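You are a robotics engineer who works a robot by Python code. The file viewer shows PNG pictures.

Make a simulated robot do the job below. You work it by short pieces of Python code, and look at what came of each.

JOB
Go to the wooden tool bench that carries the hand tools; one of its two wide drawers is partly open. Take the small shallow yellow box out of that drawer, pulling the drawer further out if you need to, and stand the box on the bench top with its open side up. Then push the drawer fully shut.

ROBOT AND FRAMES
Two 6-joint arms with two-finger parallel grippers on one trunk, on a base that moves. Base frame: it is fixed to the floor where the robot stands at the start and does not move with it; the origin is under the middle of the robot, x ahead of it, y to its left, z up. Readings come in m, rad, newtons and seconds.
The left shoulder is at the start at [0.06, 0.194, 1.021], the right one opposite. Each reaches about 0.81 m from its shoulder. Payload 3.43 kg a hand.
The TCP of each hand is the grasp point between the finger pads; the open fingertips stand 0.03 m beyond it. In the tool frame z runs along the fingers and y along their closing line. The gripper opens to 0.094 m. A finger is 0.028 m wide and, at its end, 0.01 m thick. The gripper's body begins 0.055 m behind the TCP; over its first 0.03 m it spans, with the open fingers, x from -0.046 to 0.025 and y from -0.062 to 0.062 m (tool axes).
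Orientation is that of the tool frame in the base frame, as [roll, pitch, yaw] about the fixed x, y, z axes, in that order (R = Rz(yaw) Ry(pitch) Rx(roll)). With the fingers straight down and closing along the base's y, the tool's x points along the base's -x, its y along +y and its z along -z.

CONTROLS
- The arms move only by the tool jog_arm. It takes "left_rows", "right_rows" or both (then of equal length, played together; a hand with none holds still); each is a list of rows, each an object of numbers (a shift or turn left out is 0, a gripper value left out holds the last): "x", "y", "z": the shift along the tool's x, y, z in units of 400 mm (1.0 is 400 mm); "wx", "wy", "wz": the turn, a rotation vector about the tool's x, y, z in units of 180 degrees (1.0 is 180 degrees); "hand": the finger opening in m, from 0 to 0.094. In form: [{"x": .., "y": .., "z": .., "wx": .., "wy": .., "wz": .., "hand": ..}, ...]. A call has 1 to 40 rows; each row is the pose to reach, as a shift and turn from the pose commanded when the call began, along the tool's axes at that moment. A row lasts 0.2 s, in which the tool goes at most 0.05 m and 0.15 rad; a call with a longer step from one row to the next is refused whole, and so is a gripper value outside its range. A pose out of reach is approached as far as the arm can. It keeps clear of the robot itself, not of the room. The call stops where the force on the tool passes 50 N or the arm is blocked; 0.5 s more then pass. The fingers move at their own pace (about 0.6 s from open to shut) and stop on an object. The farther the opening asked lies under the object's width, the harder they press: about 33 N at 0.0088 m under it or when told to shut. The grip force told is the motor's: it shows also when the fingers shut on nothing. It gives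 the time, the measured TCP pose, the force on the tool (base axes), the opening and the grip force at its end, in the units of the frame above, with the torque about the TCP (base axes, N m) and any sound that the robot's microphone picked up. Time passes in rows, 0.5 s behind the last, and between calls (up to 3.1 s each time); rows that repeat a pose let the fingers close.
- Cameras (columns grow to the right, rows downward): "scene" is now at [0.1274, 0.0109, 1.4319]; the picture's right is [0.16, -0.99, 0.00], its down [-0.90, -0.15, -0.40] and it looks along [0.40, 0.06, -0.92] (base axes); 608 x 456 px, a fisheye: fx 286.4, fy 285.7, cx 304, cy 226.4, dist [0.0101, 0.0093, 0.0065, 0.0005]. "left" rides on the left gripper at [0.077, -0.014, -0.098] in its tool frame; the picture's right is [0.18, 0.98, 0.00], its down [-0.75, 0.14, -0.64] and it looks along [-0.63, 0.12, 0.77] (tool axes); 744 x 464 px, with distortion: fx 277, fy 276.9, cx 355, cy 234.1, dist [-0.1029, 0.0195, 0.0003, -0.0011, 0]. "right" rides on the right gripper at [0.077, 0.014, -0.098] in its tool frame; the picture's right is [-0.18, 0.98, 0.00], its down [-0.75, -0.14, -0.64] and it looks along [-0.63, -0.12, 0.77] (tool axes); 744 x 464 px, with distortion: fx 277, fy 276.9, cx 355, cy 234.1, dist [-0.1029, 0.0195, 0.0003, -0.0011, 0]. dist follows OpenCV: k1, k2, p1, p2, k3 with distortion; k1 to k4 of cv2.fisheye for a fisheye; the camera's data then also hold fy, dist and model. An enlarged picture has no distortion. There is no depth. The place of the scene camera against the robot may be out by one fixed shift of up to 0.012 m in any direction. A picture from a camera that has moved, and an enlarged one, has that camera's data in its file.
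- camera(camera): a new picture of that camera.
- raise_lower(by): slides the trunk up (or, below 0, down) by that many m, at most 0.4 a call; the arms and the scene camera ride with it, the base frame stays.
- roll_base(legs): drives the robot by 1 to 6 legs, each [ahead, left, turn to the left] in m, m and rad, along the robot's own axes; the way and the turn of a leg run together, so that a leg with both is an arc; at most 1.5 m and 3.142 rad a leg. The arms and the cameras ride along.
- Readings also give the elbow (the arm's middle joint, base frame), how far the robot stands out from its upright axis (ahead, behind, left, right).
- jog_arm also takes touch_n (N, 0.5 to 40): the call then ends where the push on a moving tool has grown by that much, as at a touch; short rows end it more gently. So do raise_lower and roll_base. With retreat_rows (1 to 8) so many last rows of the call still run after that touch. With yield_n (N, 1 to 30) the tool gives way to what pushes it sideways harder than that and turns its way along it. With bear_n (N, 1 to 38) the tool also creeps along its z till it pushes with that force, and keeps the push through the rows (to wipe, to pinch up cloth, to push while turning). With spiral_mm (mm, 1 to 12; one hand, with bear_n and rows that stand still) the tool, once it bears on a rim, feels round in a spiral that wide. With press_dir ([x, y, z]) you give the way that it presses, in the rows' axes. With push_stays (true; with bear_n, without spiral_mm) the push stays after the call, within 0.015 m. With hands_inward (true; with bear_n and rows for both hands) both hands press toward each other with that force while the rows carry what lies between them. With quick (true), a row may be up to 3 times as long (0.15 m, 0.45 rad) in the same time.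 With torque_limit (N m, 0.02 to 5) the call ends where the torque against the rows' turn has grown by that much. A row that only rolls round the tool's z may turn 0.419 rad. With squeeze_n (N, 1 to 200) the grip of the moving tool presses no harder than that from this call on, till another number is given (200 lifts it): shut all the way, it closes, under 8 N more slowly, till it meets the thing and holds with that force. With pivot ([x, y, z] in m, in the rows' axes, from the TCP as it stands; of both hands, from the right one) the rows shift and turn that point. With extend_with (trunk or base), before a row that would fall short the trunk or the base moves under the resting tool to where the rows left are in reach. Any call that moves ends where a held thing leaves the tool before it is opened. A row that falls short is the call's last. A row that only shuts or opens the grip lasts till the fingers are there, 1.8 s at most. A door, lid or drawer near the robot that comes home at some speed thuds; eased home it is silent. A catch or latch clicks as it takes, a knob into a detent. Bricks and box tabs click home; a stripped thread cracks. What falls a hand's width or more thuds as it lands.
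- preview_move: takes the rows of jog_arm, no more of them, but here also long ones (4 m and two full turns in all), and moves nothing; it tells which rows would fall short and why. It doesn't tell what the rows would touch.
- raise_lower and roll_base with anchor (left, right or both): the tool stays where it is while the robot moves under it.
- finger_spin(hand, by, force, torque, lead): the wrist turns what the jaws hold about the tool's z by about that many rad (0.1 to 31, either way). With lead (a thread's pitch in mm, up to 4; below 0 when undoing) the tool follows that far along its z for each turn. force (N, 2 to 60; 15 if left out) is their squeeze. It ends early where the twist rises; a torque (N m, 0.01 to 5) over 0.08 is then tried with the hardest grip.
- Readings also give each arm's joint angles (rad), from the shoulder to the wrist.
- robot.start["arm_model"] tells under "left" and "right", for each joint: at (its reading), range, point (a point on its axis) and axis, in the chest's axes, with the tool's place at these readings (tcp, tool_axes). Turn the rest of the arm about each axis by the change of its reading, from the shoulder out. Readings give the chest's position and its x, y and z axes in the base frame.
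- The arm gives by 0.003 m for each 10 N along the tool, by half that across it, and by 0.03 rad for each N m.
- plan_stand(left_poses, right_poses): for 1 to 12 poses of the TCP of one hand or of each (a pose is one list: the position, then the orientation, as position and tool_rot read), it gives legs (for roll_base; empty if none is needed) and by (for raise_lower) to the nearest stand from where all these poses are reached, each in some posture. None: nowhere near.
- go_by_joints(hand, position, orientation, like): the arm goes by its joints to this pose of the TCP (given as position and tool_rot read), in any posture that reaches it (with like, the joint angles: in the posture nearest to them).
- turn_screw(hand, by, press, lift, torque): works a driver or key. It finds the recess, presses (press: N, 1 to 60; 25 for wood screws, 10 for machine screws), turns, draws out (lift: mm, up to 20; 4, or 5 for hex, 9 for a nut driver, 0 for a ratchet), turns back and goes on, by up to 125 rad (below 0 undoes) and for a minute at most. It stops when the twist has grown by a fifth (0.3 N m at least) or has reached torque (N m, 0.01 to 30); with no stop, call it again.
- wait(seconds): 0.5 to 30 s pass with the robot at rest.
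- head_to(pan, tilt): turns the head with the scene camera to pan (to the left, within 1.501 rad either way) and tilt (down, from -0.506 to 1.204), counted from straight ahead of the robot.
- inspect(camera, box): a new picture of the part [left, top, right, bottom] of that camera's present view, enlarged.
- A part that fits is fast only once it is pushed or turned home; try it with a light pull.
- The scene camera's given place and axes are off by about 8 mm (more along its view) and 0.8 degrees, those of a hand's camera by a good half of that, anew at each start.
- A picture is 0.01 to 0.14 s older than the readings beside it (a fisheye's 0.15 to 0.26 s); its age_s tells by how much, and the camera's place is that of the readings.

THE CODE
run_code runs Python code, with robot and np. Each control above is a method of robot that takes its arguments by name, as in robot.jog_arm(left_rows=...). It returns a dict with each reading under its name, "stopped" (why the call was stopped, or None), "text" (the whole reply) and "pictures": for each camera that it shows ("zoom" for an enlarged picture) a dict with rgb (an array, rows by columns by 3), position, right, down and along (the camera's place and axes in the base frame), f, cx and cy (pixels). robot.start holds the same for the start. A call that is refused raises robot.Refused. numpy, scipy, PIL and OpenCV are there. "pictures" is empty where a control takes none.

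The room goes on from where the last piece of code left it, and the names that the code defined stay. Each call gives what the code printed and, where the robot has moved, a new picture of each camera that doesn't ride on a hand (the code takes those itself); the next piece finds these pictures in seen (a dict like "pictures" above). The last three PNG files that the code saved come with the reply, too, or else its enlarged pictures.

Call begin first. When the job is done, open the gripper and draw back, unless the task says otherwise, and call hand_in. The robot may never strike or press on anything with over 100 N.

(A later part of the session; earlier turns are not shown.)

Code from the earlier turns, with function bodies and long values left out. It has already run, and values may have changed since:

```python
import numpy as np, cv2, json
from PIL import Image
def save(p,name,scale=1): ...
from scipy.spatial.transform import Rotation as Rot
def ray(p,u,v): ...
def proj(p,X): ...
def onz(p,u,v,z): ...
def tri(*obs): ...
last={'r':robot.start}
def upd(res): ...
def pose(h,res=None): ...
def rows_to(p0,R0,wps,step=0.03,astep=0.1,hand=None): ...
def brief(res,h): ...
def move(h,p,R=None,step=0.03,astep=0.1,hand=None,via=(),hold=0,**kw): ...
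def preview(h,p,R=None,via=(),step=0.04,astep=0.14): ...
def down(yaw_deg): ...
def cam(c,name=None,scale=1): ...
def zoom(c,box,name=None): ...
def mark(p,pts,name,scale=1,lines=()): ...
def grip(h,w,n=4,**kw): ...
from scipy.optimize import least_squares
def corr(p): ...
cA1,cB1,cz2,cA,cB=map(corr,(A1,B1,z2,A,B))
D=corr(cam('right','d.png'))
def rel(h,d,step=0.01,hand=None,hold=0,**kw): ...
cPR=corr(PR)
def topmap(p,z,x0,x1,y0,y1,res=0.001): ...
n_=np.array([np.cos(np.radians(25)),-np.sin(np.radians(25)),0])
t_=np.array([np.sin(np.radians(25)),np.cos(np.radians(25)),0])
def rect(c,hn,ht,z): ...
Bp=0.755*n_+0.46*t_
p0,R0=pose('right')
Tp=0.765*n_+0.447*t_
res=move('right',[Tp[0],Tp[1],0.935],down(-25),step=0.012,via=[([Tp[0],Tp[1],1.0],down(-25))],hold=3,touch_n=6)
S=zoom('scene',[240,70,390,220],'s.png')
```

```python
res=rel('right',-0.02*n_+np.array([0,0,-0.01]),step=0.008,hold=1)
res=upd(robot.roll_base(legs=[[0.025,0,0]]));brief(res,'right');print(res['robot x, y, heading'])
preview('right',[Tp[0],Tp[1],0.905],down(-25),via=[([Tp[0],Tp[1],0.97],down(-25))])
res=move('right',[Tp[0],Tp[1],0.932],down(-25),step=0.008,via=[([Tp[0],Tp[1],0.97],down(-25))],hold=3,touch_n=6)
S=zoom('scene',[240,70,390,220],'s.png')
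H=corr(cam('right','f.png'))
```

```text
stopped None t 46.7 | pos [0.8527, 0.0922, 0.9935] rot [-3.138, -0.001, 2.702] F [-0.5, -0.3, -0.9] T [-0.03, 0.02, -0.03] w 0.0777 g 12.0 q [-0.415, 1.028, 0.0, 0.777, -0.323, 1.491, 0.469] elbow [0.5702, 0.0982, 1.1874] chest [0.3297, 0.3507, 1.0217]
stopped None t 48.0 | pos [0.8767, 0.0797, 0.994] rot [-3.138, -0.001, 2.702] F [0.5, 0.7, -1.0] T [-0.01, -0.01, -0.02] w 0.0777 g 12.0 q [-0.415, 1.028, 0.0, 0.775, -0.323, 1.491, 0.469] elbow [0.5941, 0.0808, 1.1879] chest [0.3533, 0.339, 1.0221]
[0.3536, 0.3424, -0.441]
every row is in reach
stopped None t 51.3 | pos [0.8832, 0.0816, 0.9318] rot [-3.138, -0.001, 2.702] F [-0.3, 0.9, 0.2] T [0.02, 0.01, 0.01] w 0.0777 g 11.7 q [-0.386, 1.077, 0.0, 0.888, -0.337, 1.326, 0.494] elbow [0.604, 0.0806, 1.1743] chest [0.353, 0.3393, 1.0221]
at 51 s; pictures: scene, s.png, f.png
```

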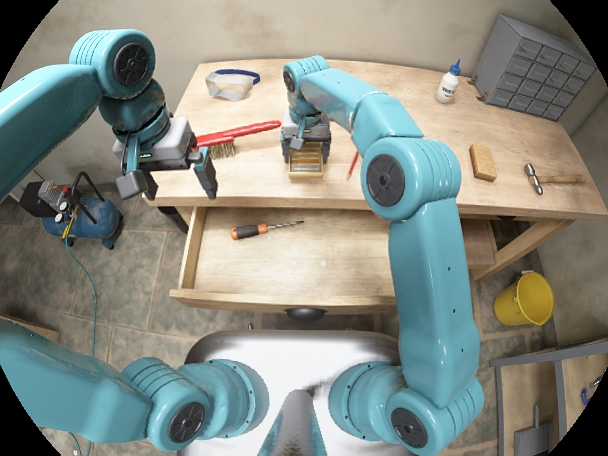

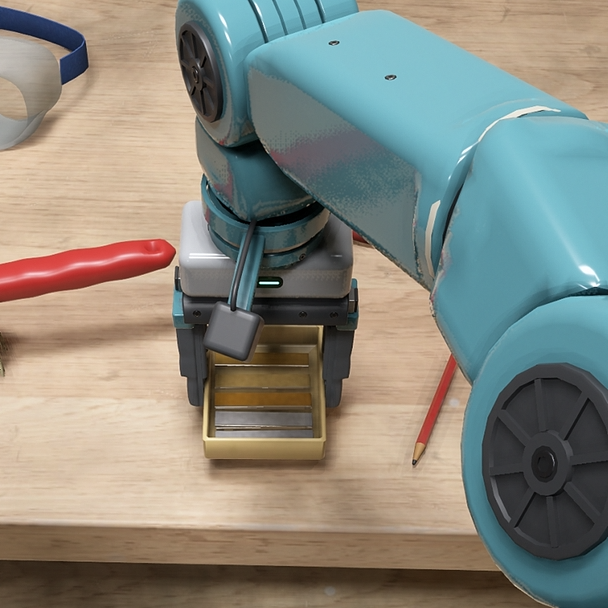

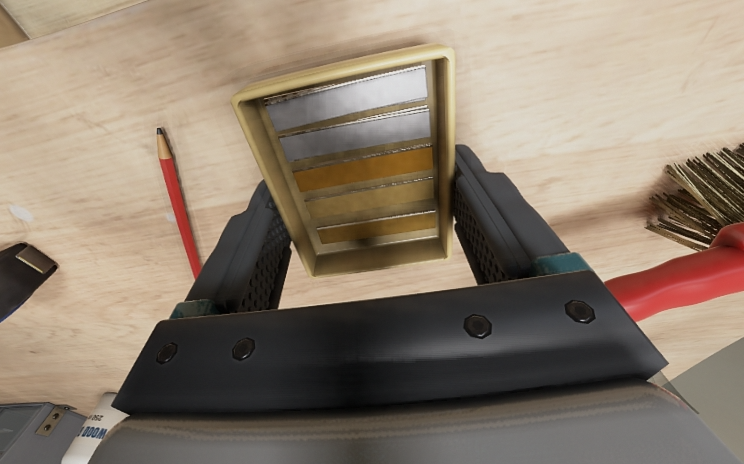

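```python
res=rel('right',[0,0,-0.04],step=0.0015,touch_n=3)
res=upd(robot.wait(seconds=0.6));brief(res,'right')
S=zoom('scene',[265,110,355,200],'s.png')
H=corr(cam('right','f.png'))
```

```text
stopped stopped in row 16 (right hand): the force on the tool changed by as much as was asked; the commanded pose now lies on the row's line, as far along as the tool got t 55.1 | pos [0.8814, 0.083, 0.9104] rot [-3.14, -0.001, 2.702] F [0.4, 0.5, 0.0] T [0.01, -0.02, -0.03] w 0.0777 g 11.5 q [-0.374, 1.091, 0.0, 0.929, -0.342, 1.272, 0.503] elbow [0.6057, 0.0796, 1.1701] chest [0.3537, 0.3393, 1.0213]
stopped None t 55.7 | pos [0.8817, 0.083, 0.9104] rot [-3.14, -0.001, 2.702] F [0.5, -0.9, 0.0] T [0.01, 0.01, 0.0] w 0.0777 g 11.4 q [-0.374, 1.091, 0.0, 0.929, -0.342, 1.272, 0.503] elbow [0.6057, 0.0796, 1.1701] chest [0.354, 0.3393, 1.0213]
at 56 s; pictures: scene, s.png, f.png
```

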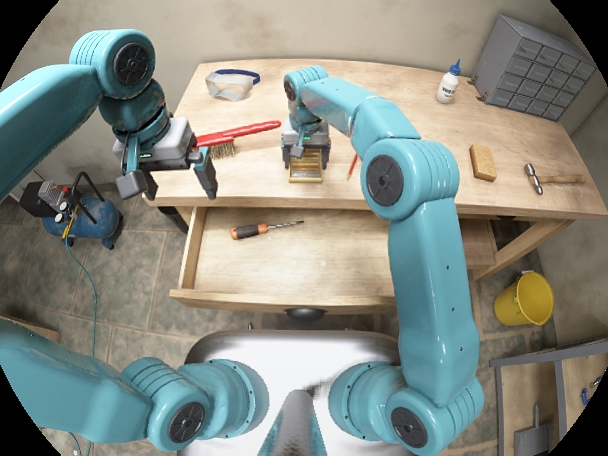

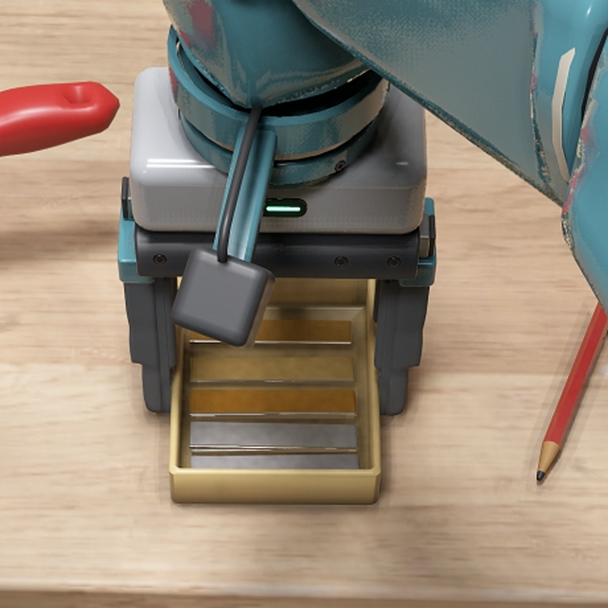

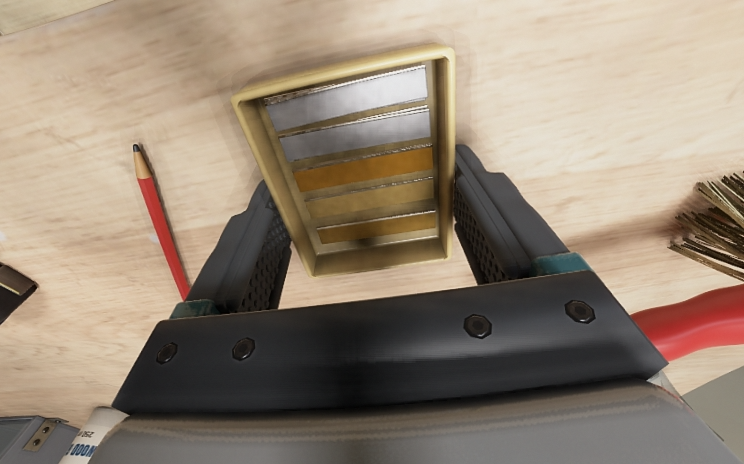

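```python
res=grip('right',0.094,n=5)
res=rel('right',[0,0,0.04],step=0.005,touch_n=5)
res=rel('right',np.array([0,0,0.07])-0.05*n_,step=0.015,hold=1)
S=zoom('scene',[265,110,355,200],'s.png')
H=corr(cam('right','f.png'))
```

```text
stopped None t 57.0 | pos [0.8817, 0.083, 0.9104] rot [-3.14, -0.001, 2.702] F [-0.4, 0.2, 0.0] T [0.0, 0.0, -0.04] w 0.0938 g 0.0 q [-0.374, 1.091, 0.0, 0.929, -0.342, 1.272, 0.503] elbow [0.6057, 0.0796, 1.1701] chest [0.354, 0.3393, 1.0213]
stopped None t 59.2 | pos [0.8817, 0.0823, 0.9511] rot [-3.14, -0.001, 2.702] F [0.4, 0.0, 0.2] T [0.0, -0.01, -0.03] w 0.0938 g 0.0 q [-0.396, 1.063, 0.0, 0.852, -0.33, 1.379, 0.485] elbow [0.5993, 0.0827, 1.1776] chest [0.3539, 0.3393, 1.0213]
stopped None t 61.1 | pos [0.8368, 0.1034, 1.0226] rot [-3.14, -0.001, 2.702] F [-0.2, -1.3, 0.2] T [0.02, 0.01, 0.0] w 0.0938 g 0.0 q [-0.475, 0.838, 0.0, 1.061, -0.314, 1.417, 0.553] elbow [0.5561, 0.0824, 1.2365] chest [0.3539, 0.3391, 1.0213]
at 61 s; pictures: scene, s.png, f.png
```

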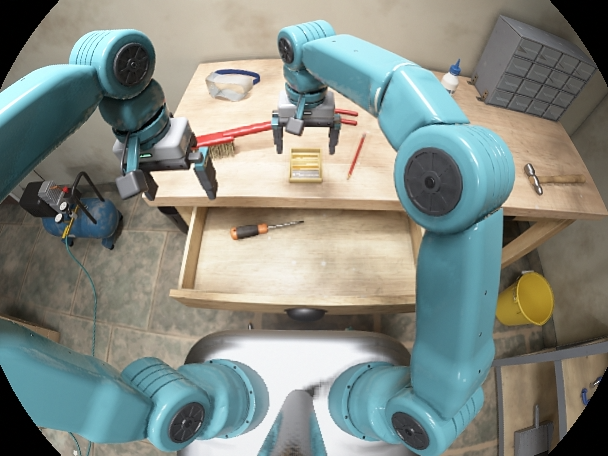

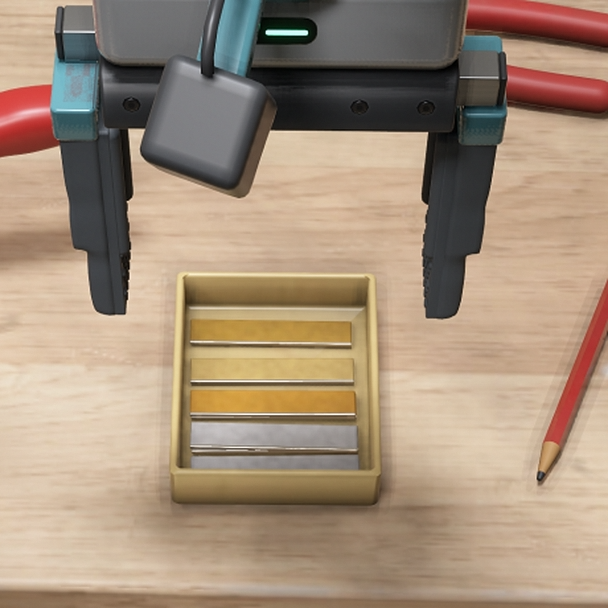

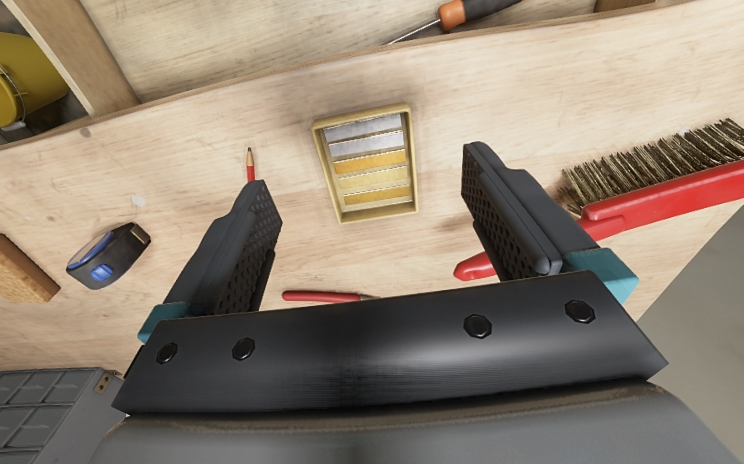

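```python
res=upd(robot.head_to(pan=1.5,tilt=1.15))
P=cam('scene','sc.png',1.5)
Image.fromarray(topmap(P,0.0,-0.9,0.9,-0.4,1.6,res=0.002)).save('m.png')
res=upd(robot.head_to(pan=0.0,tilt=1.1))
```

```text
at 65 s; pictures: scene, sc.png, m.png
```

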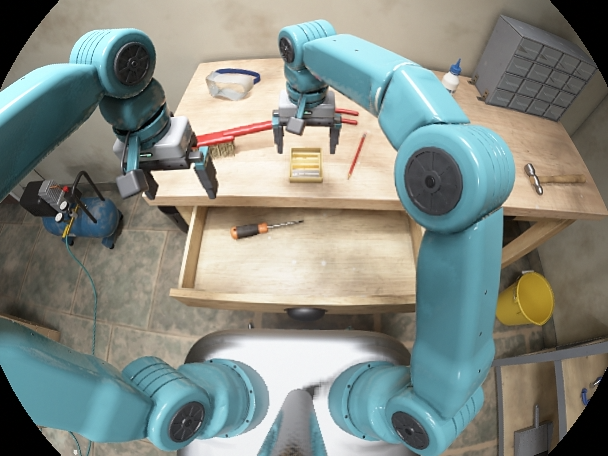

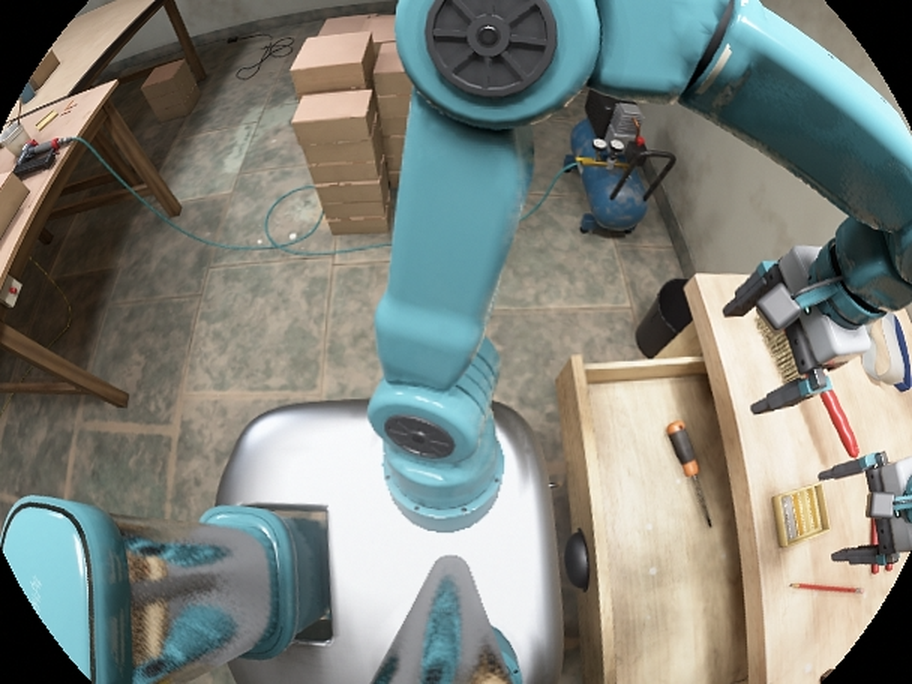

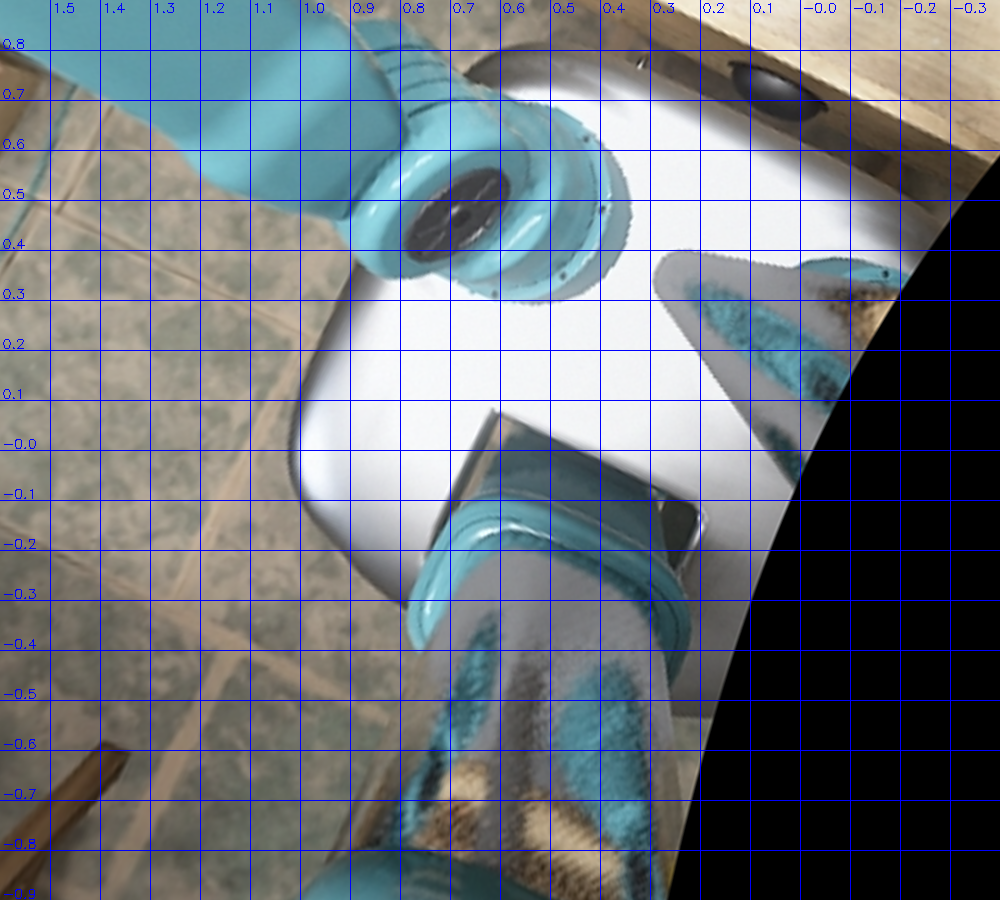

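```python
res=upd(robot.roll_base(legs=[[-0.28,0,0]]));brief(res,'right');print(res['robot x, y, heading'])
res=upd(robot.head_to(pan=0.0,tilt=0.95))
P=cam('scene')
H=corr(cam('right','f.png'))
S=zoom('scene',[170,120,530,330],'s.png')
def tilt(th,yaw=-25): return Rot.from_euler('z',yaw,degrees=True)*Rot.from_euler('y',-th,degrees=True)*down(0)
print(tilt(60).as_matrix())
```

```text
stopped None t 69.8 | pos [0.5815, 0.223, 1.0218] rot [-3.139, -0.001, 2.699] F [0.1, -0.1, -0.3] T [-0.01, 0.03, 0.0] w 0.0938 g 0.1 q [-0.475, 0.838, 0.0, 1.063, -0.314, 1.415, 0.553] elbow [0.2985, 0.2021, 1.237] chest [0.0982, 0.4594, 1.0218]
[0.0982, 0.4605, -0.436]
[[-0.4532  0.4226  0.7849]
 [ 0.2113  0.9063 -0.366 ]
 [-0.866   0.     -0.5   ]]
at 71 s; pictures: scene, f.png, s.png
```

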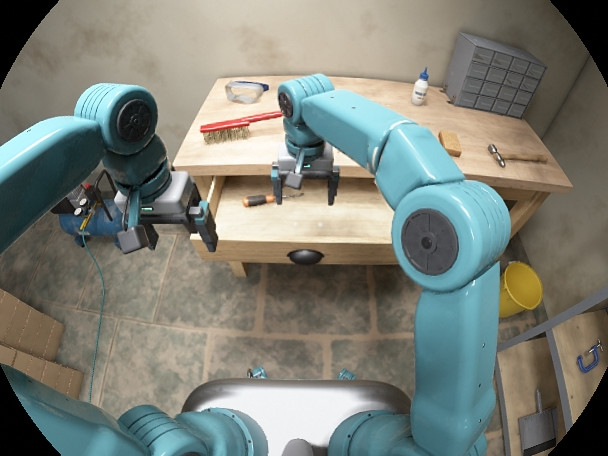

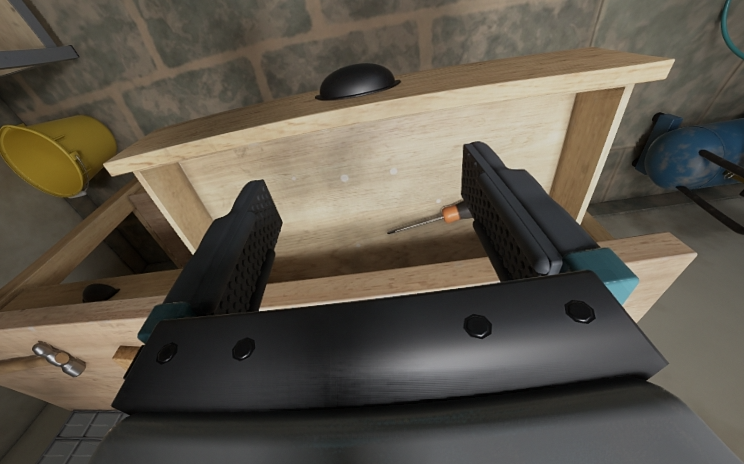

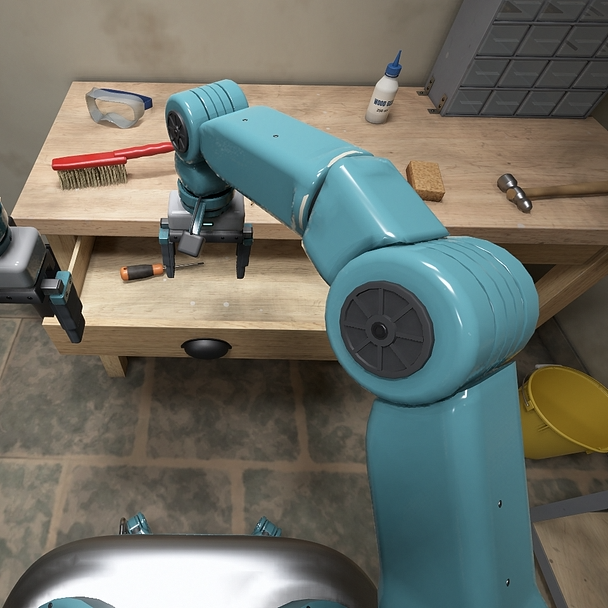

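```python
def nt(X): return np.array([X@n_,X@t_,X[2]])
def W(n,t,z): return n*n_+t*t_+np.array([0,0,z])
for uv in[(104,165),(675,61),(340,108)]: print('front top',nt(onz(H,*uv,0.823)))
X,e=tri((cA,118,185),(cB,58,210),(D,36,213),(cPR,196,140));print('right drawer handle flange tip',nt(X),e)
X,e=tri((H,401,82),(cB,561,131));print('left drawer flange tip L',nt(X),e)
X,e=tri((H,315,98),(cB,484,101),(cA,541,82));print('left drawer flange tip R',nt(X),e)
for uv in[(697,255),(450,290),(290,306)]: print('bench edge',nt(onz(H,*uv,0.88)))
Rp=tilt(55)
def tcp_for_tip(n,t,z,R): return W(n,t,z)-R.apply([0,0,0.03])
pre=tcp_for_tip(0.37,0.36,0.765,Rp); end=tcp_for_tip(0.70,0.36,0.765,Rp)
v1=(W(0.36,0.36,0.98),tilt(15)); v2=(W(0.33,0.36,0.88),Rp)
preview('right',end,Rp,via=[v1,v2,(pre,Rp)])
```

```text
front top [0.4359 0.1338 0.823 ]
front top [0.4414 0.7612 0.823 ]
front top [0.4356 0.4275 0.823 ]
right drawer handle flange tip [ 0.7174 -0.1585  0.7475] [0.0051, 0.0065, 0.0039, 0.0153]
left drawer flange tip L [0.4347 0.4971 0.7605] [0.0006, 0.0006]
left drawer flange tip R [0.434  0.3929 0.7525] [0.0017, 0.0013, 0.0012]
bench edge [0.6755 0.8678 0.88  ]
bench edge [0.6727 0.5269 0.88  ]
bench edge [0.6663 0.305  0.88  ]
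right hand would fall short: row 9 (row 9: joint 3 at its end (1 is at the shoulder); short by 0.011 m and 0.07 rad; another posture of the arm reaches the last pose; with extend_with the robot looks for a place from which the rows are in reach)
at 71 s; pictures: scene
```

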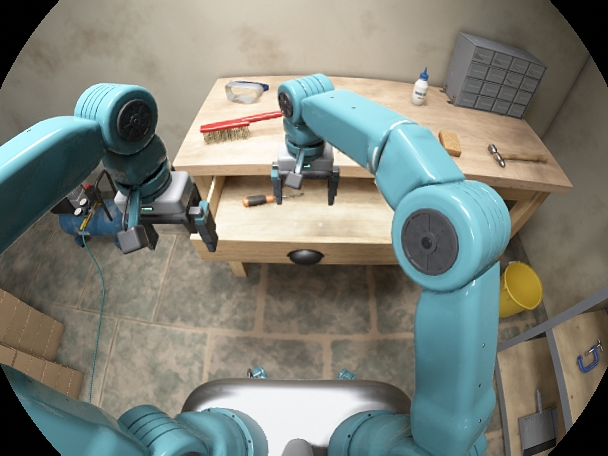

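```python
Rp=tilt(68)
pre=tcp_for_tip(0.395,0.35,0.75,Rp); end=tcp_for_tip(0.73,0.35,0.75,Rp)
v1=(W(0.35,0.35,0.95),tilt(8)); v2=(W(0.35,0.35,0.80),tilt(32))
preview('right',end,Rp,via=[v1,v2,(pre,Rp)])
```

```text
right hand would fall short: row 13, 14, 15, 16, 17, 18, 19 (row 13: joint 4 at its end (1 is at the shoulder); short by 0.007 m and 0.105 rad; another posture of the arm reaches the last pose; with extend_with the robot looks for a place from which the rows are in reach)
at 71 s; pictures: scene
```

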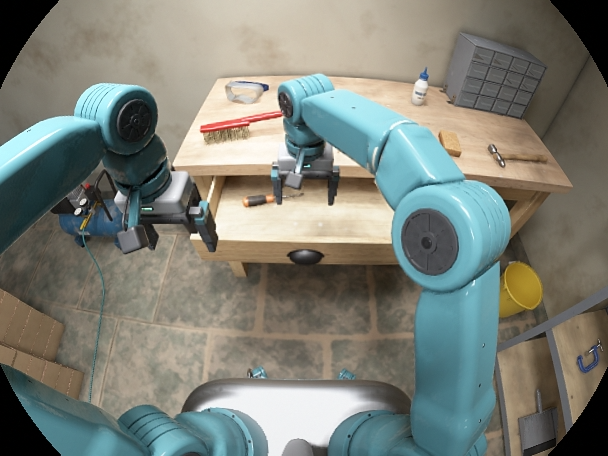

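```python
AM=robot.start['arm_model']
def fk(h,q,chest=None,axes=None):
    m=AM[h];R=np.eye(3);T=np.zeros(3);pts=[]
    for i in range(7):
        a=np.array(m['axis'][i]);pt=np.array(m['point'][i]);pts.append(R@pt+T)
        if np.linalg.norm(a)<0.5: continue
        Ri=Rot.from_rotvec(a/np.linalg.norm(a)*(q[i]-m['at'][i])).as_matrix()
        T=T+R@(pt-Ri@pt);R=R@Ri
    p=R@np.array(m['tcp'])+T;Rt=R@np.array(m['tool_axes']).T
    chest=np.array(last['r']['chest position']) if chest is None else chest
    Cm=np.array(last['r']['chest axes']).T
    return Cm@p+chest,Cm@Rt,[Cm@x+chest for x in pts]
p,Rm,pts=fk('right',last['r']['right_joint angles']);print(p,pose('right')[0])
idx=[0,1,3,4,5,6]
def ik(h,p,R,q0,chest=None):
    rg=np.array(AM[h]['range'])[idx]
    def full(x):
        q=np.zeros(7);q[idx]=x;return q
    def f(x):
        pp,Rm,_=fk(h,full(x),chest);return np.r_[pp-p,0.3*Rot.from_matrix(Rm@R.as_matrix().T).as_rotvec()]
    s=least_squares(f,np.clip(np.array(q0)[idx],rg[:,0]+1e-3,rg[:,1]-1e-3),bounds=(rg[:,0],rg[:,1]))
    return full(s.x),np.linalg.norm(s.fun)
ch0=np.array(last['r']['chest position'])
for dz,dn,th,qs in[(0,0,75,-1),(0.08,0,75,-1),(-0.15,-0.04,55,1),(-0.25,-0.04,55,1),(-0.25,-0.04,65,1)]:
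    print('dz',dz,'dn',dn,'th',th);R=tilt(th);q=np.array([0,0.8,0,2,0,qs*0.6,0.3])
    for n in(0.395,0.48,0.56,0.64,0.72):
        ch=ch0+dn*n_+[0,0,dz]
        q,e=ik('right',tcp_for_tip(n,0.35,0.75,R),R,q,ch);pts=fk('right',q,ch)[2];print('  ',n,q.round(2),round(e,4),'elbow',nt(pts[3]).round(2),'wrist',nt(pts[5]).round(2))
```

```text
[0.5822 0.224  1.0238] [0.5814 0.224  1.023 ]
dz 0 dn 0 th 75
   0.395 [-0.04  1.35  0.    2.29  0.13 -1.82 -0.3 ] 0.0 elbow [0.27 0.26 1.06] wrist [0.17 0.35 0.81]
   0.48 [-0.03  1.29  0.    2.03  0.12 -1.51 -0.34] 0.0 elbow [0.27 0.25 1.08] wrist [0.25 0.35 0.81]
   0.56 [-0.02  1.31  0.    1.73  0.12 -1.23 -0.37] 0.0 elbow [0.27 0.25 1.07] wrist [0.33 0.35 0.81]
   0.64 [-0.02  1.4   0.    1.35  0.13 -0.94 -0.41] 0.0 elbow [0.27 0.26 1.04] wrist [0.41 0.35 0.81]
   0.72 [-0.02  1.63  0.    0.73  0.2  -0.55 -0.51] 0.0 elbow [0.27 0.29 0.97] wrist [0.49 0.35 0.81]
dz 0.08 dn 0 th 75
   0.395 [ 0.09  1.59  0.    2.05  0.   -1.82 -0.36] 0.0 elbow [0.27 0.25 1.06] wrist [0.17 0.35 0.81]
   0.48 [ 0.06  1.53  0.    1.81  0.03 -1.52 -0.36] 0.0 elbow [0.27 0.25 1.08] wrist [0.25 0.35 0.81]
   0.56 [ 0.05  1.55  0.    1.51  0.04 -1.24 -0.37] 0.0 elbow [0.27 0.26 1.07] wrist [0.33 0.35 0.81]
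   0.64 [ 0.04  1.65  0.    1.08  0.06 -0.91 -0.39] 0.0 elbow [0.27 0.27 1.04] wrist [0.41 0.35 0.81]
   0.72 [ 0.03  1.97  0.    0.23  0.14 -0.38 -0.48] 0.0146 elbow [0.23 0.31 0.95] wrist [0.48 0.35 0.82]
dz -0.15 dn -0.04 th 55
   0.395 [-0.29  0.58  0.    2.34 -2.52  0.81  2.57] 0.0 elbow [0.11 0.23 1.13] wrist [0.2  0.35 0.88]
   0.48 [-0.23  0.7   0.    2.   -2.45  0.63  2.39] 0.0 elbow [0.14 0.24 1.1 ] wrist [0.29 0.35 0.88]
   0.56 [-0.19  0.85  0.    1.64 -2.26  0.46  2.13] 0.0 elbow [0.17 0.25 1.06] wrist [0.37 0.35 0.88]
   0.64 [-0.16  1.06  0.    1.16 -1.7   0.33  1.51] 0.0 elbow [0.21 0.26 1.01] wrist [0.45 0.35 0.88]
   0.72 [-0.14  1.5   0.    0.23 -0.65  0.52  0.36] 0.0145 elbow [0.23 0.31 0.88] wrist [0.51 0.35 0.88]
dz -0.25 dn -0.04 th 55
   0.395 [-0.4   0.31  0.    2.26 -2.08  0.6   2.13] 0.0 elbow [0.03 0.21 1.06] wrist [0.2  0.35 0.88]
   0.48 [-0.31  0.49  0.    1.93 -1.98  0.5   1.92] 0.0 elbow [0.09 0.22 1.04] wrist [0.29 0.35 0.88]
   0.56 [-0.26  0.68  0.    1.57 -1.69  0.41  1.56] 0.0 elbow [0.13 0.24 1.  ] wrist [0.37 0.35 0.88]
   0.64 [-0.22  0.93  0.    1.07 -1.14  0.42  0.94] 0.0 elbow [0.18 0.26 0.95] wrist [0.45 0.35 0.88]
   0.72 [-0.19  1.35  0.    0.23 -0.58  0.65  0.29] 0.0231 elbow [0.23 0.31 0.83] wrist [0.5  0.35 0.88]
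dz -0.25 dn -0.04 th 65
   0.395 [-0.38  0.36  0.    2.37  0.7  -0.82 -0.67] 0.0 elbow [0.05 0.22 1.06] wrist [0.18 0.35 0.85]
   0.48 [-0.3   0.52  0.    2.05  0.7  -0.68 -0.77] 0.0 elbow [0.09 0.23 1.04] wrist [0.27 0.35 0.85]
   0.56 [-0.25  0.69  0.    1.71  0.8  -0.52 -0.95] 0.0 elbow [0.14 0.24 1.  ] wrist [0.35 0.35 0.85]
   0.64 [-0.21  0.9   0.    1.26  1.14 -0.37 -1.35] 0.0 elbow [0.18 0.26 0.95] wrist [0.43 0.35 0.85]
   0.72 [-0.18  1.39  0.    0.23  2.43 -0.48 -2.73] 0.0001 elbow [0.23 0.31 0.81] wrist [0.51 0.35 0.85]
at 71 s; pictures: none, as the robot has not moved
```

```python
res=upd(robot.roll_base(legs=[[-0.08,0,0]]));print(res['robot x, y, heading'])
res=grip('right',0.0,n=5,squeeze_n=14)
Rp=tilt(75)
hi=W(0.34,0.35,0.95)
q0=np.array(last['r']['right_joint angles'])
q1,e=ik('right',hi,Rp,[0,0.8,0,2,0,-1,-0.3]);print(q1,e)
for s in np.linspace(0,1,6):
    p,Rm,pts=fk('right',q0+(q1-q0)*s);print(nt(p+Rm@[0,0,0.03]).round(3),'cam',nt(p+Rm@[0.09,0.014,-0.098]).round(3),'elbow',nt(pts[3]).round(2))
q=q1
for zz in(0.9,0.85,0.8,0.758):
    q,e=ik('right',W(0.34,0.35,zz),Rp,q);print(q.round(2),e)
```

```text
[0.0268, 0.4988, -0.44]
stopped None t 78.8 | pos [0.5082, 0.2591, 1.0224] rot [-3.141, -0.001, 2.702] F [0.6, 0.3, 0.4] T [0.0, -0.03, 0.01] w 0.0 g 17.6 q [-0.476, 0.838, 0.0, 1.063, -0.314, 1.417, 0.553] elbow [0.2277, 0.2377, 1.2379] chest [0.0235, 0.4941, 1.0215]
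[-0.2734  0.659   0.      2.4025  0.3717 -1.2496 -0.3914] 3.5787676040470013e-12
[0.35  0.449 0.992] cam [0.26  0.464 1.12 ] elbow [0.1  0.31 1.24]
[0.376 0.503 0.944] cam [0.264 0.471 1.05 ] elbow [0.1  0.3  1.24]
[0.396 0.527 0.921] cam [0.263 0.477 0.988] elbow [0.1  0.28 1.25]
[0.409 0.508 0.915] cam [0.259 0.467 0.939] elbow [0.1  0.27 1.25]
[0.405 0.443 0.92 ] cam [0.249 0.43  0.904] elbow [0.09 0.25 1.25]
[0.369 0.35  0.942] cam [0.222 0.364 0.888] elbow [0.09 0.24 1.26]
[-0.21  0.83  0.    2.37  0.3  -1.39 -0.34] 2.7583152300360567e-11
[-0.15  1.    0.    2.31  0.24 -1.49 -0.32] 5.303853348407403e-12
[-0.09  1.17  0.    2.23  0.17 -1.57 -0.32] 7.649942307735423e-12
[-0.04  1.3   0.    2.13  0.12 -1.61 -0.33] 1.6658242319489687e-12
at 79 s; pictures: scene
```

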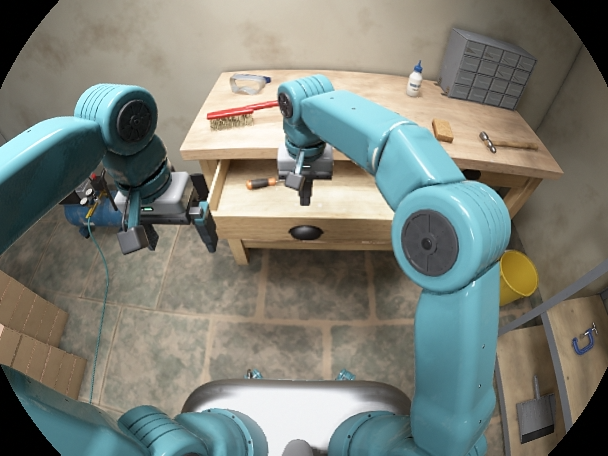

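```python
res=upd(robot.go_by_joints(hand='right',position=[float(x) for x in hi],orientation=[float(x) for x in Rp.as_euler('xyz')],like=[float(x) for x in q1]));brief(res,'right')
p0,R0=pose('right');print(nt(p0),(R0.inv()*Rp).magnitude())
if res['stopped'] is None and np.linalg.norm(p0-hi)<0.02:
    res=move('right',W(0.35,0.35,0.762),Rp,step=0.02,hold=2)
    print(nt(pose('right')[0]))
H=corr(cam('right','f.png'))
```

```text
stopped None t 82.5 | pos [0.4562, 0.1726, 0.9506] rot [-3.134, 1.306, 2.713] F [0.1, -0.1, 0.1] T [0.03, 0.02, -0.02] w 0.0 g 18.0 q [-0.272, 0.656, 0.0, 2.405, 0.37, -1.25, -0.393] elbow [0.1794, 0.178, 1.261] chest [0.0234, 0.494, 1.0215]
[0.3405 0.3492 0.9506] 0.0036129655837071873
stopped None t 85.1 | pos [0.4636, 0.1715, 0.7615] rot [-3.135, 1.309, 2.711] F [-0.4, 0.8, 0.3] T [0.0, -0.05, -0.01] w 0.0 g 18.4 q [-0.04, 1.288, 0.0, 2.107, 0.126, -1.576, -0.33] elbow [0.2789, 0.1524, 1.0767] chest [0.0232, 0.4943, 1.0215]
[0.3477 0.3514 0.7615]
at 85 s; pictures: scene, f.png
```

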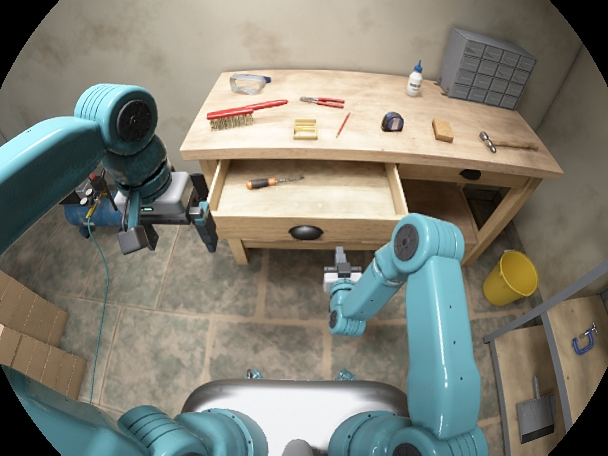

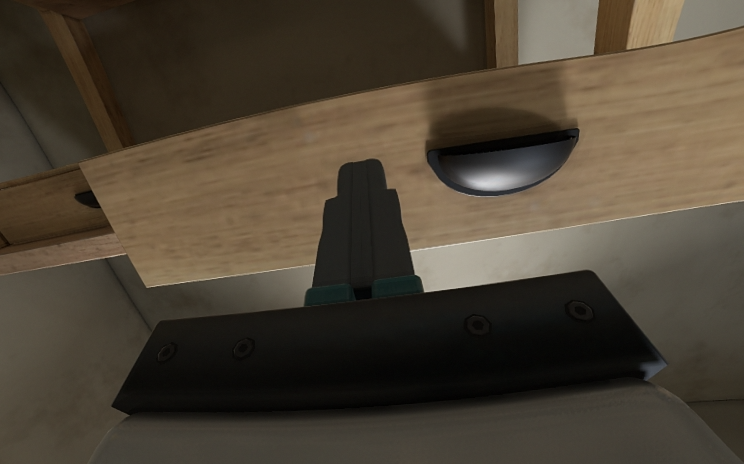

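```python
nd=np.array([np.cos(np.radians(25.3)),-np.sin(np.radians(25.3)),0])
res=rel('right',0.07*nd,step=0.004,touch_n=3);print(nt(pose('right')[0]))
res=rel('right',0.10*nd,step=0.005,touch_n=22);print(nt(pose('right')[0]))
H=corr(cam('right','f.png'))
```

```text
stopped None t 89.3 | pos [0.5294, 0.1396, 0.7611] rot [-3.135, 1.309, 2.709] F [-1.1, 0.7, 1.0] T [0.0, -0.03, 0.04] w 0.0 g 17.7 q [-0.033, 1.283, 0.0, 1.861, 0.122, -1.326, -0.363] elbow [0.2758, 0.1525, 1.0797] chest [0.0232, 0.4941, 1.0215]
[0.4208 0.3503 0.7611]
stopped None t 93.7 | pos [0.6194, 0.0971, 0.7615] rot [-3.134, 1.309, 2.713] F [0.3, 0.8, -1.1] T [0.01, -0.03, -0.04] w 0.0 g 18.1 q [-0.026, 1.374, 0.0, 1.417, 0.136, -0.976, -0.412] elbow [0.2854, 0.1549, 1.0488] chest [0.0237, 0.494, 1.0215]
[0.5203 0.3498 0.7615]
at 94 s; pictures: scene, f.png
```

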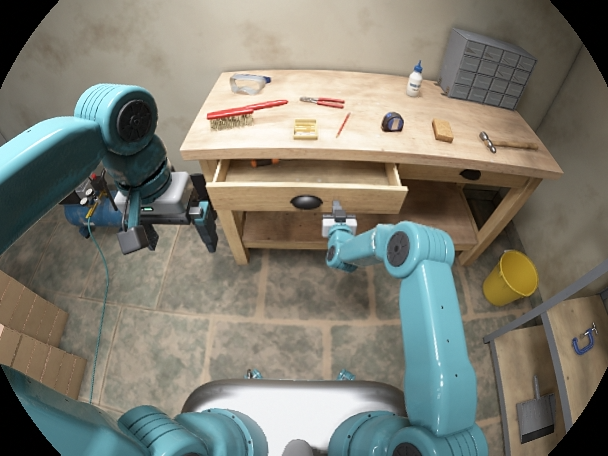

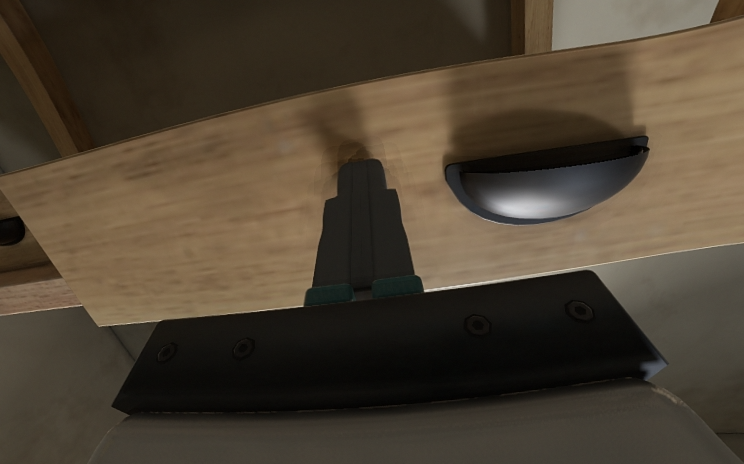

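```python
res=rel('right',-0.15*nd,step=0.025,hold=1)
res=upd(robot.roll_base(legs=[[0.13,0,0]]));print(res['robot x, y, heading'],nt(pose('right')[0]))
p0,R0=pose('right')
preview('right',W(0.70,0.35,0.757),Rp)
res=move('right',W(0.63,0.35,0.757),Rp,step=0.005,touch_n=12);print(nt(pose('right')[0]))
H=corr(cam('right','f.png'))
S=zoom('scene',[190,110,520,280],'s.png')
```

```text
stopped None t 95.5 | pos [0.4845, 0.1632, 0.7629] rot [-3.141, 1.308, 2.71] F [-0.3, 0.2, -0.1] T [-0.02, -0.01, -0.02] w 0.0 g 17.8 q [-0.044, 1.274, 0.0, 2.046, 0.129, -1.501, -0.339] elbow [0.2765, 0.1518, 1.0806] chest [0.0234, 0.4941, 1.0215]
[0.1443, 0.4382, -0.437] [0.499  0.3506 0.7637]
every row is in reach
stopped None t 104.4 | pos [0.7202, 0.0508, 0.7566] rot [-3.141, 1.309, 2.707] F [-0.2, 0.4, -0.9] T [-0.01, 0.0, -0.02] w 0.0 g 18.0 q [-0.024, 1.365, 0.0, 1.496, 0.126, -1.045, -0.398] elbow [0.3987, 0.0989, 1.0517] chest [0.1414, 0.4395, 1.0213]
[0.6313 0.3504 0.7566]
at 104 s; pictures: scene, f.png, s.png
```

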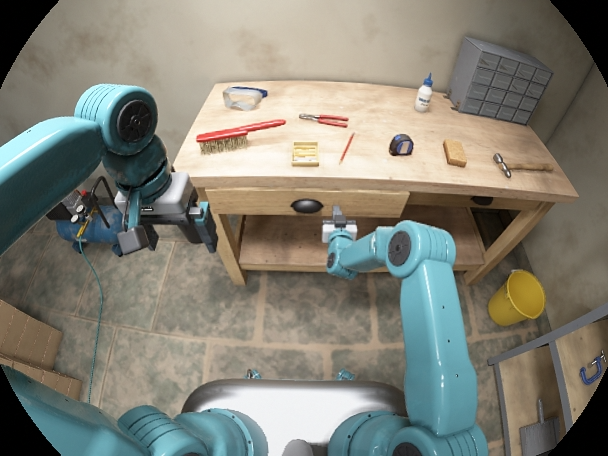

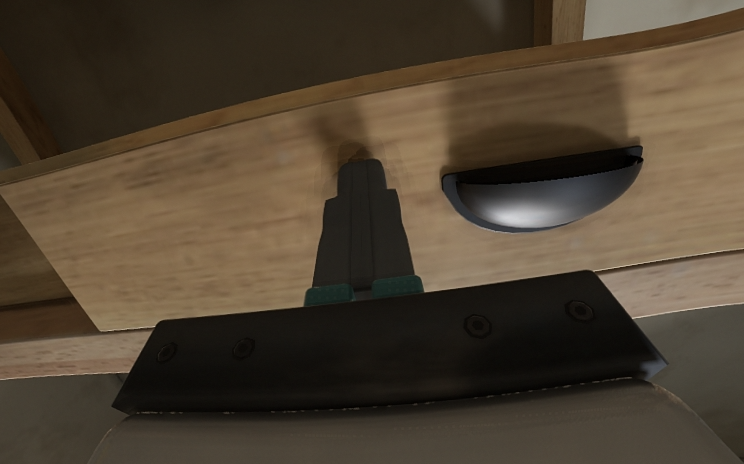

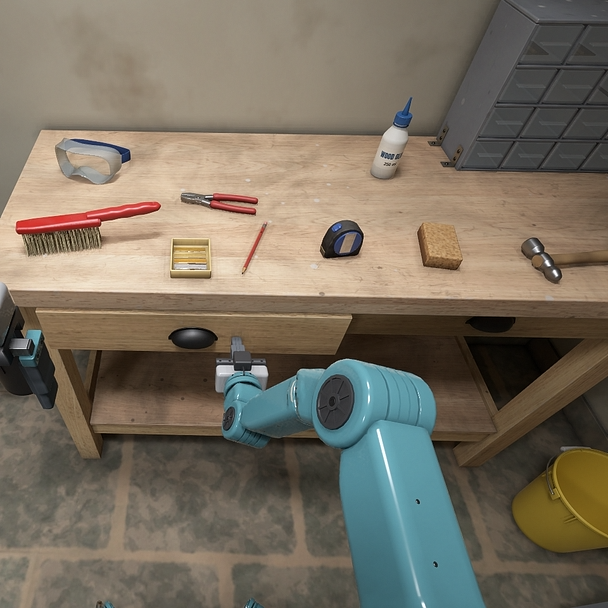

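```python
res=rel('right',0.072*nd,step=0.002,touch_n=10);print(nt(pose('right')[0]));print(res['text'])
H=corr(cam('right','f.png'))
S=zoom('scene',[190,150,520,260],'s.png')
```

```text
stopped stopped in row 36 (right hand): the force on the tool changed by as much as was asked; the commanded pose now lies on the row's line, as far along as the tool got t 112.1 | pos [0.7755, 0.0253, 0.7548] rot [3.141, 1.311, 2.704] F [-3.9, 1.5, -0.8] T [-0.02, -0.03, -0.04] w 0.0 g 17.6 q [-0.019, 1.478, 0.0, 1.136, 0.147, -0.801, -0.438] elbow [0.4058, 0.1043, 1.0197] chest [0.1411, 0.4396, 1.0213]
   >> heard: click
[0.6921 0.3507 0.7548]
time_s: 112.1
left_position: [0.5556, 0.4464, 1.1102]
left_tool_rot: [-3.141, 0.0, 2.703]
left_contact_force: [-0.5, -0.1, -1.0]
left_ft_torque: [0.01, -0.01, -0.01]
left_gripper_width: 0.0941
left_grip_force: 0.0
left_joint angles: [-0.342, 0.054, 0.0, 1.799, -0.333, 1.419, 0.414]
left_elbow: [0.3628, 0.6515, 1.3234]
right_position: [0.7755, 0.0253, 0.7548]
right_tool_rot: [3.141, 1.311, 2.704]
right_contact_force: [-3.9, 1.5, -0.8]
right_ft_torque: [-0.02, -0.03, -0.04]
right_gripper_width: 0.0
right_grip_force: 17.6
right_joint angles: [-0.019, 1.478, 0.0, 1.136, 0.147, -0.801, -0.438]
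right_elbow: [0.4058, 0.1043, 1.0197]
right joints allow a turn about the tool's z of: [3.316, -2.443]
trunk travel left (down, up): [-0.451, 0.139]
robot x, y, heading: [0.1444, 0.4381, -0.437]
stands out: [0.783, 0.311, 0.355, 0.356]
chest position: [0.1411, 0.4396, 1.0213]
chest axes: [[0.9055, -0.4242, 0.0003], [0.4242, 0.9055, 0.0001], [-0.0003, 0.0001, 1.0]]
head pan, tilt: [0.0, 0.949]
heard: click
stopped in row 36 (right hand): the force on the tool changed by as much as was asked; the commanded pose now lies on the row's line, as far along as the tool got
at 112 s; pictures: scene, f.png, s.png
```

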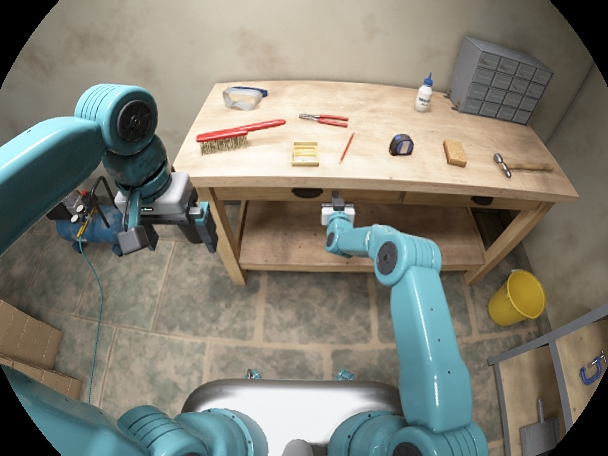

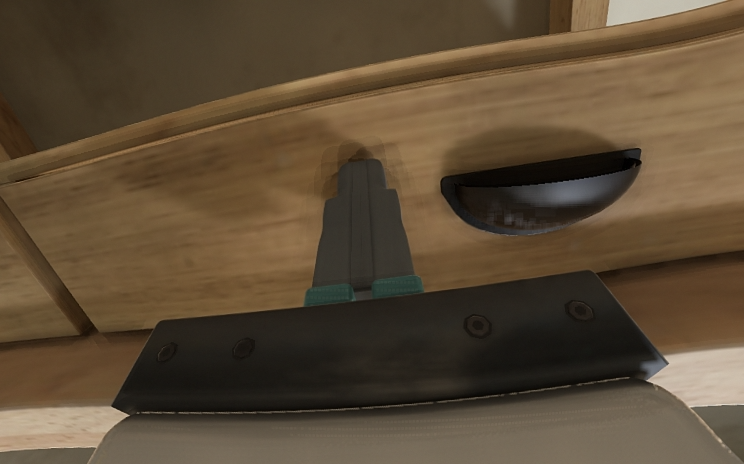

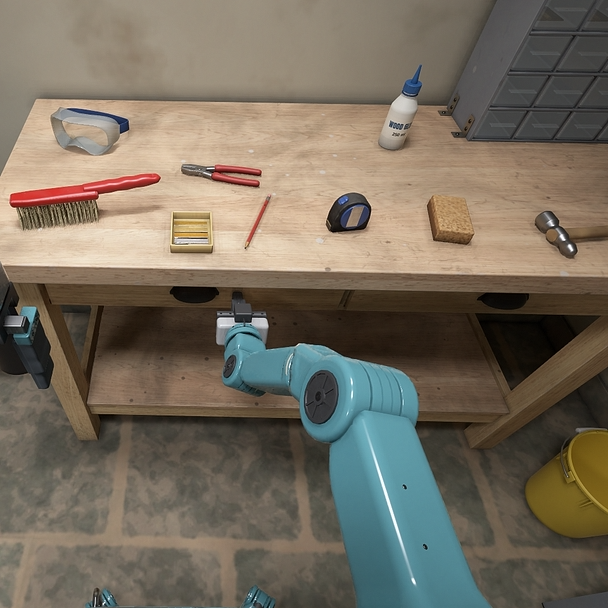

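```python
res=rel('right',-0.02*nd,step=0.004,hold=1)
res=rel('right',-0.10*nd,step=0.02,hold=1)
res=upd(robot.wait(seconds=2));brief(res,'right')
H1=corr(cam('right','f.png'))
Z1=corr(zoom('right',[40,90,330,290],'z1.png'))
S=zoom('scene',[280,160,500,240],'s.png')
```

```text
stopped None t 113.4 | pos [0.7587, 0.0332, 0.7566] rot [-3.139, 1.311, 2.708] F [0.6, -0.1, 0.3] T [0.01, -0.03, 0.0] w 0.0 g 18.3 q [-0.021, 1.431, 0.0, 1.269, 0.136, -0.887, -0.422] elbow [0.4041, 0.1029, 1.0319] chest [0.1414, 0.4395, 1.0213]
stopped None t 115.2 | pos [0.6679, 0.0752, 0.7577] rot [-3.141, 1.311, 2.706] F [-0.2, -0.3, 0.7] T [0.01, -0.05, -0.03] w 0.0 g 17.9 q [-0.028, 1.311, 0.0, 1.754, 0.119, -1.25, -0.37] elbow [0.3966, 0.0956, 1.0679] chest [0.1416, 0.4394, 1.0213]
stopped None t 117.2 | pos [0.6679, 0.0752, 0.7578] rot [3.14, 1.31, 2.709] F [-0.3, 0.5, 0.7] T [-0.01, 0.01, -0.01] w 0.0 g 17.6 q [-0.028, 1.312, 0.0, 1.752, 0.119, -1.248, -0.37] elbow [0.3966, 0.0956, 1.0679] chest [0.1414, 0.4396, 1.0213]
at 117 s; pictures: scene, f.png, z1.png, s.png
```

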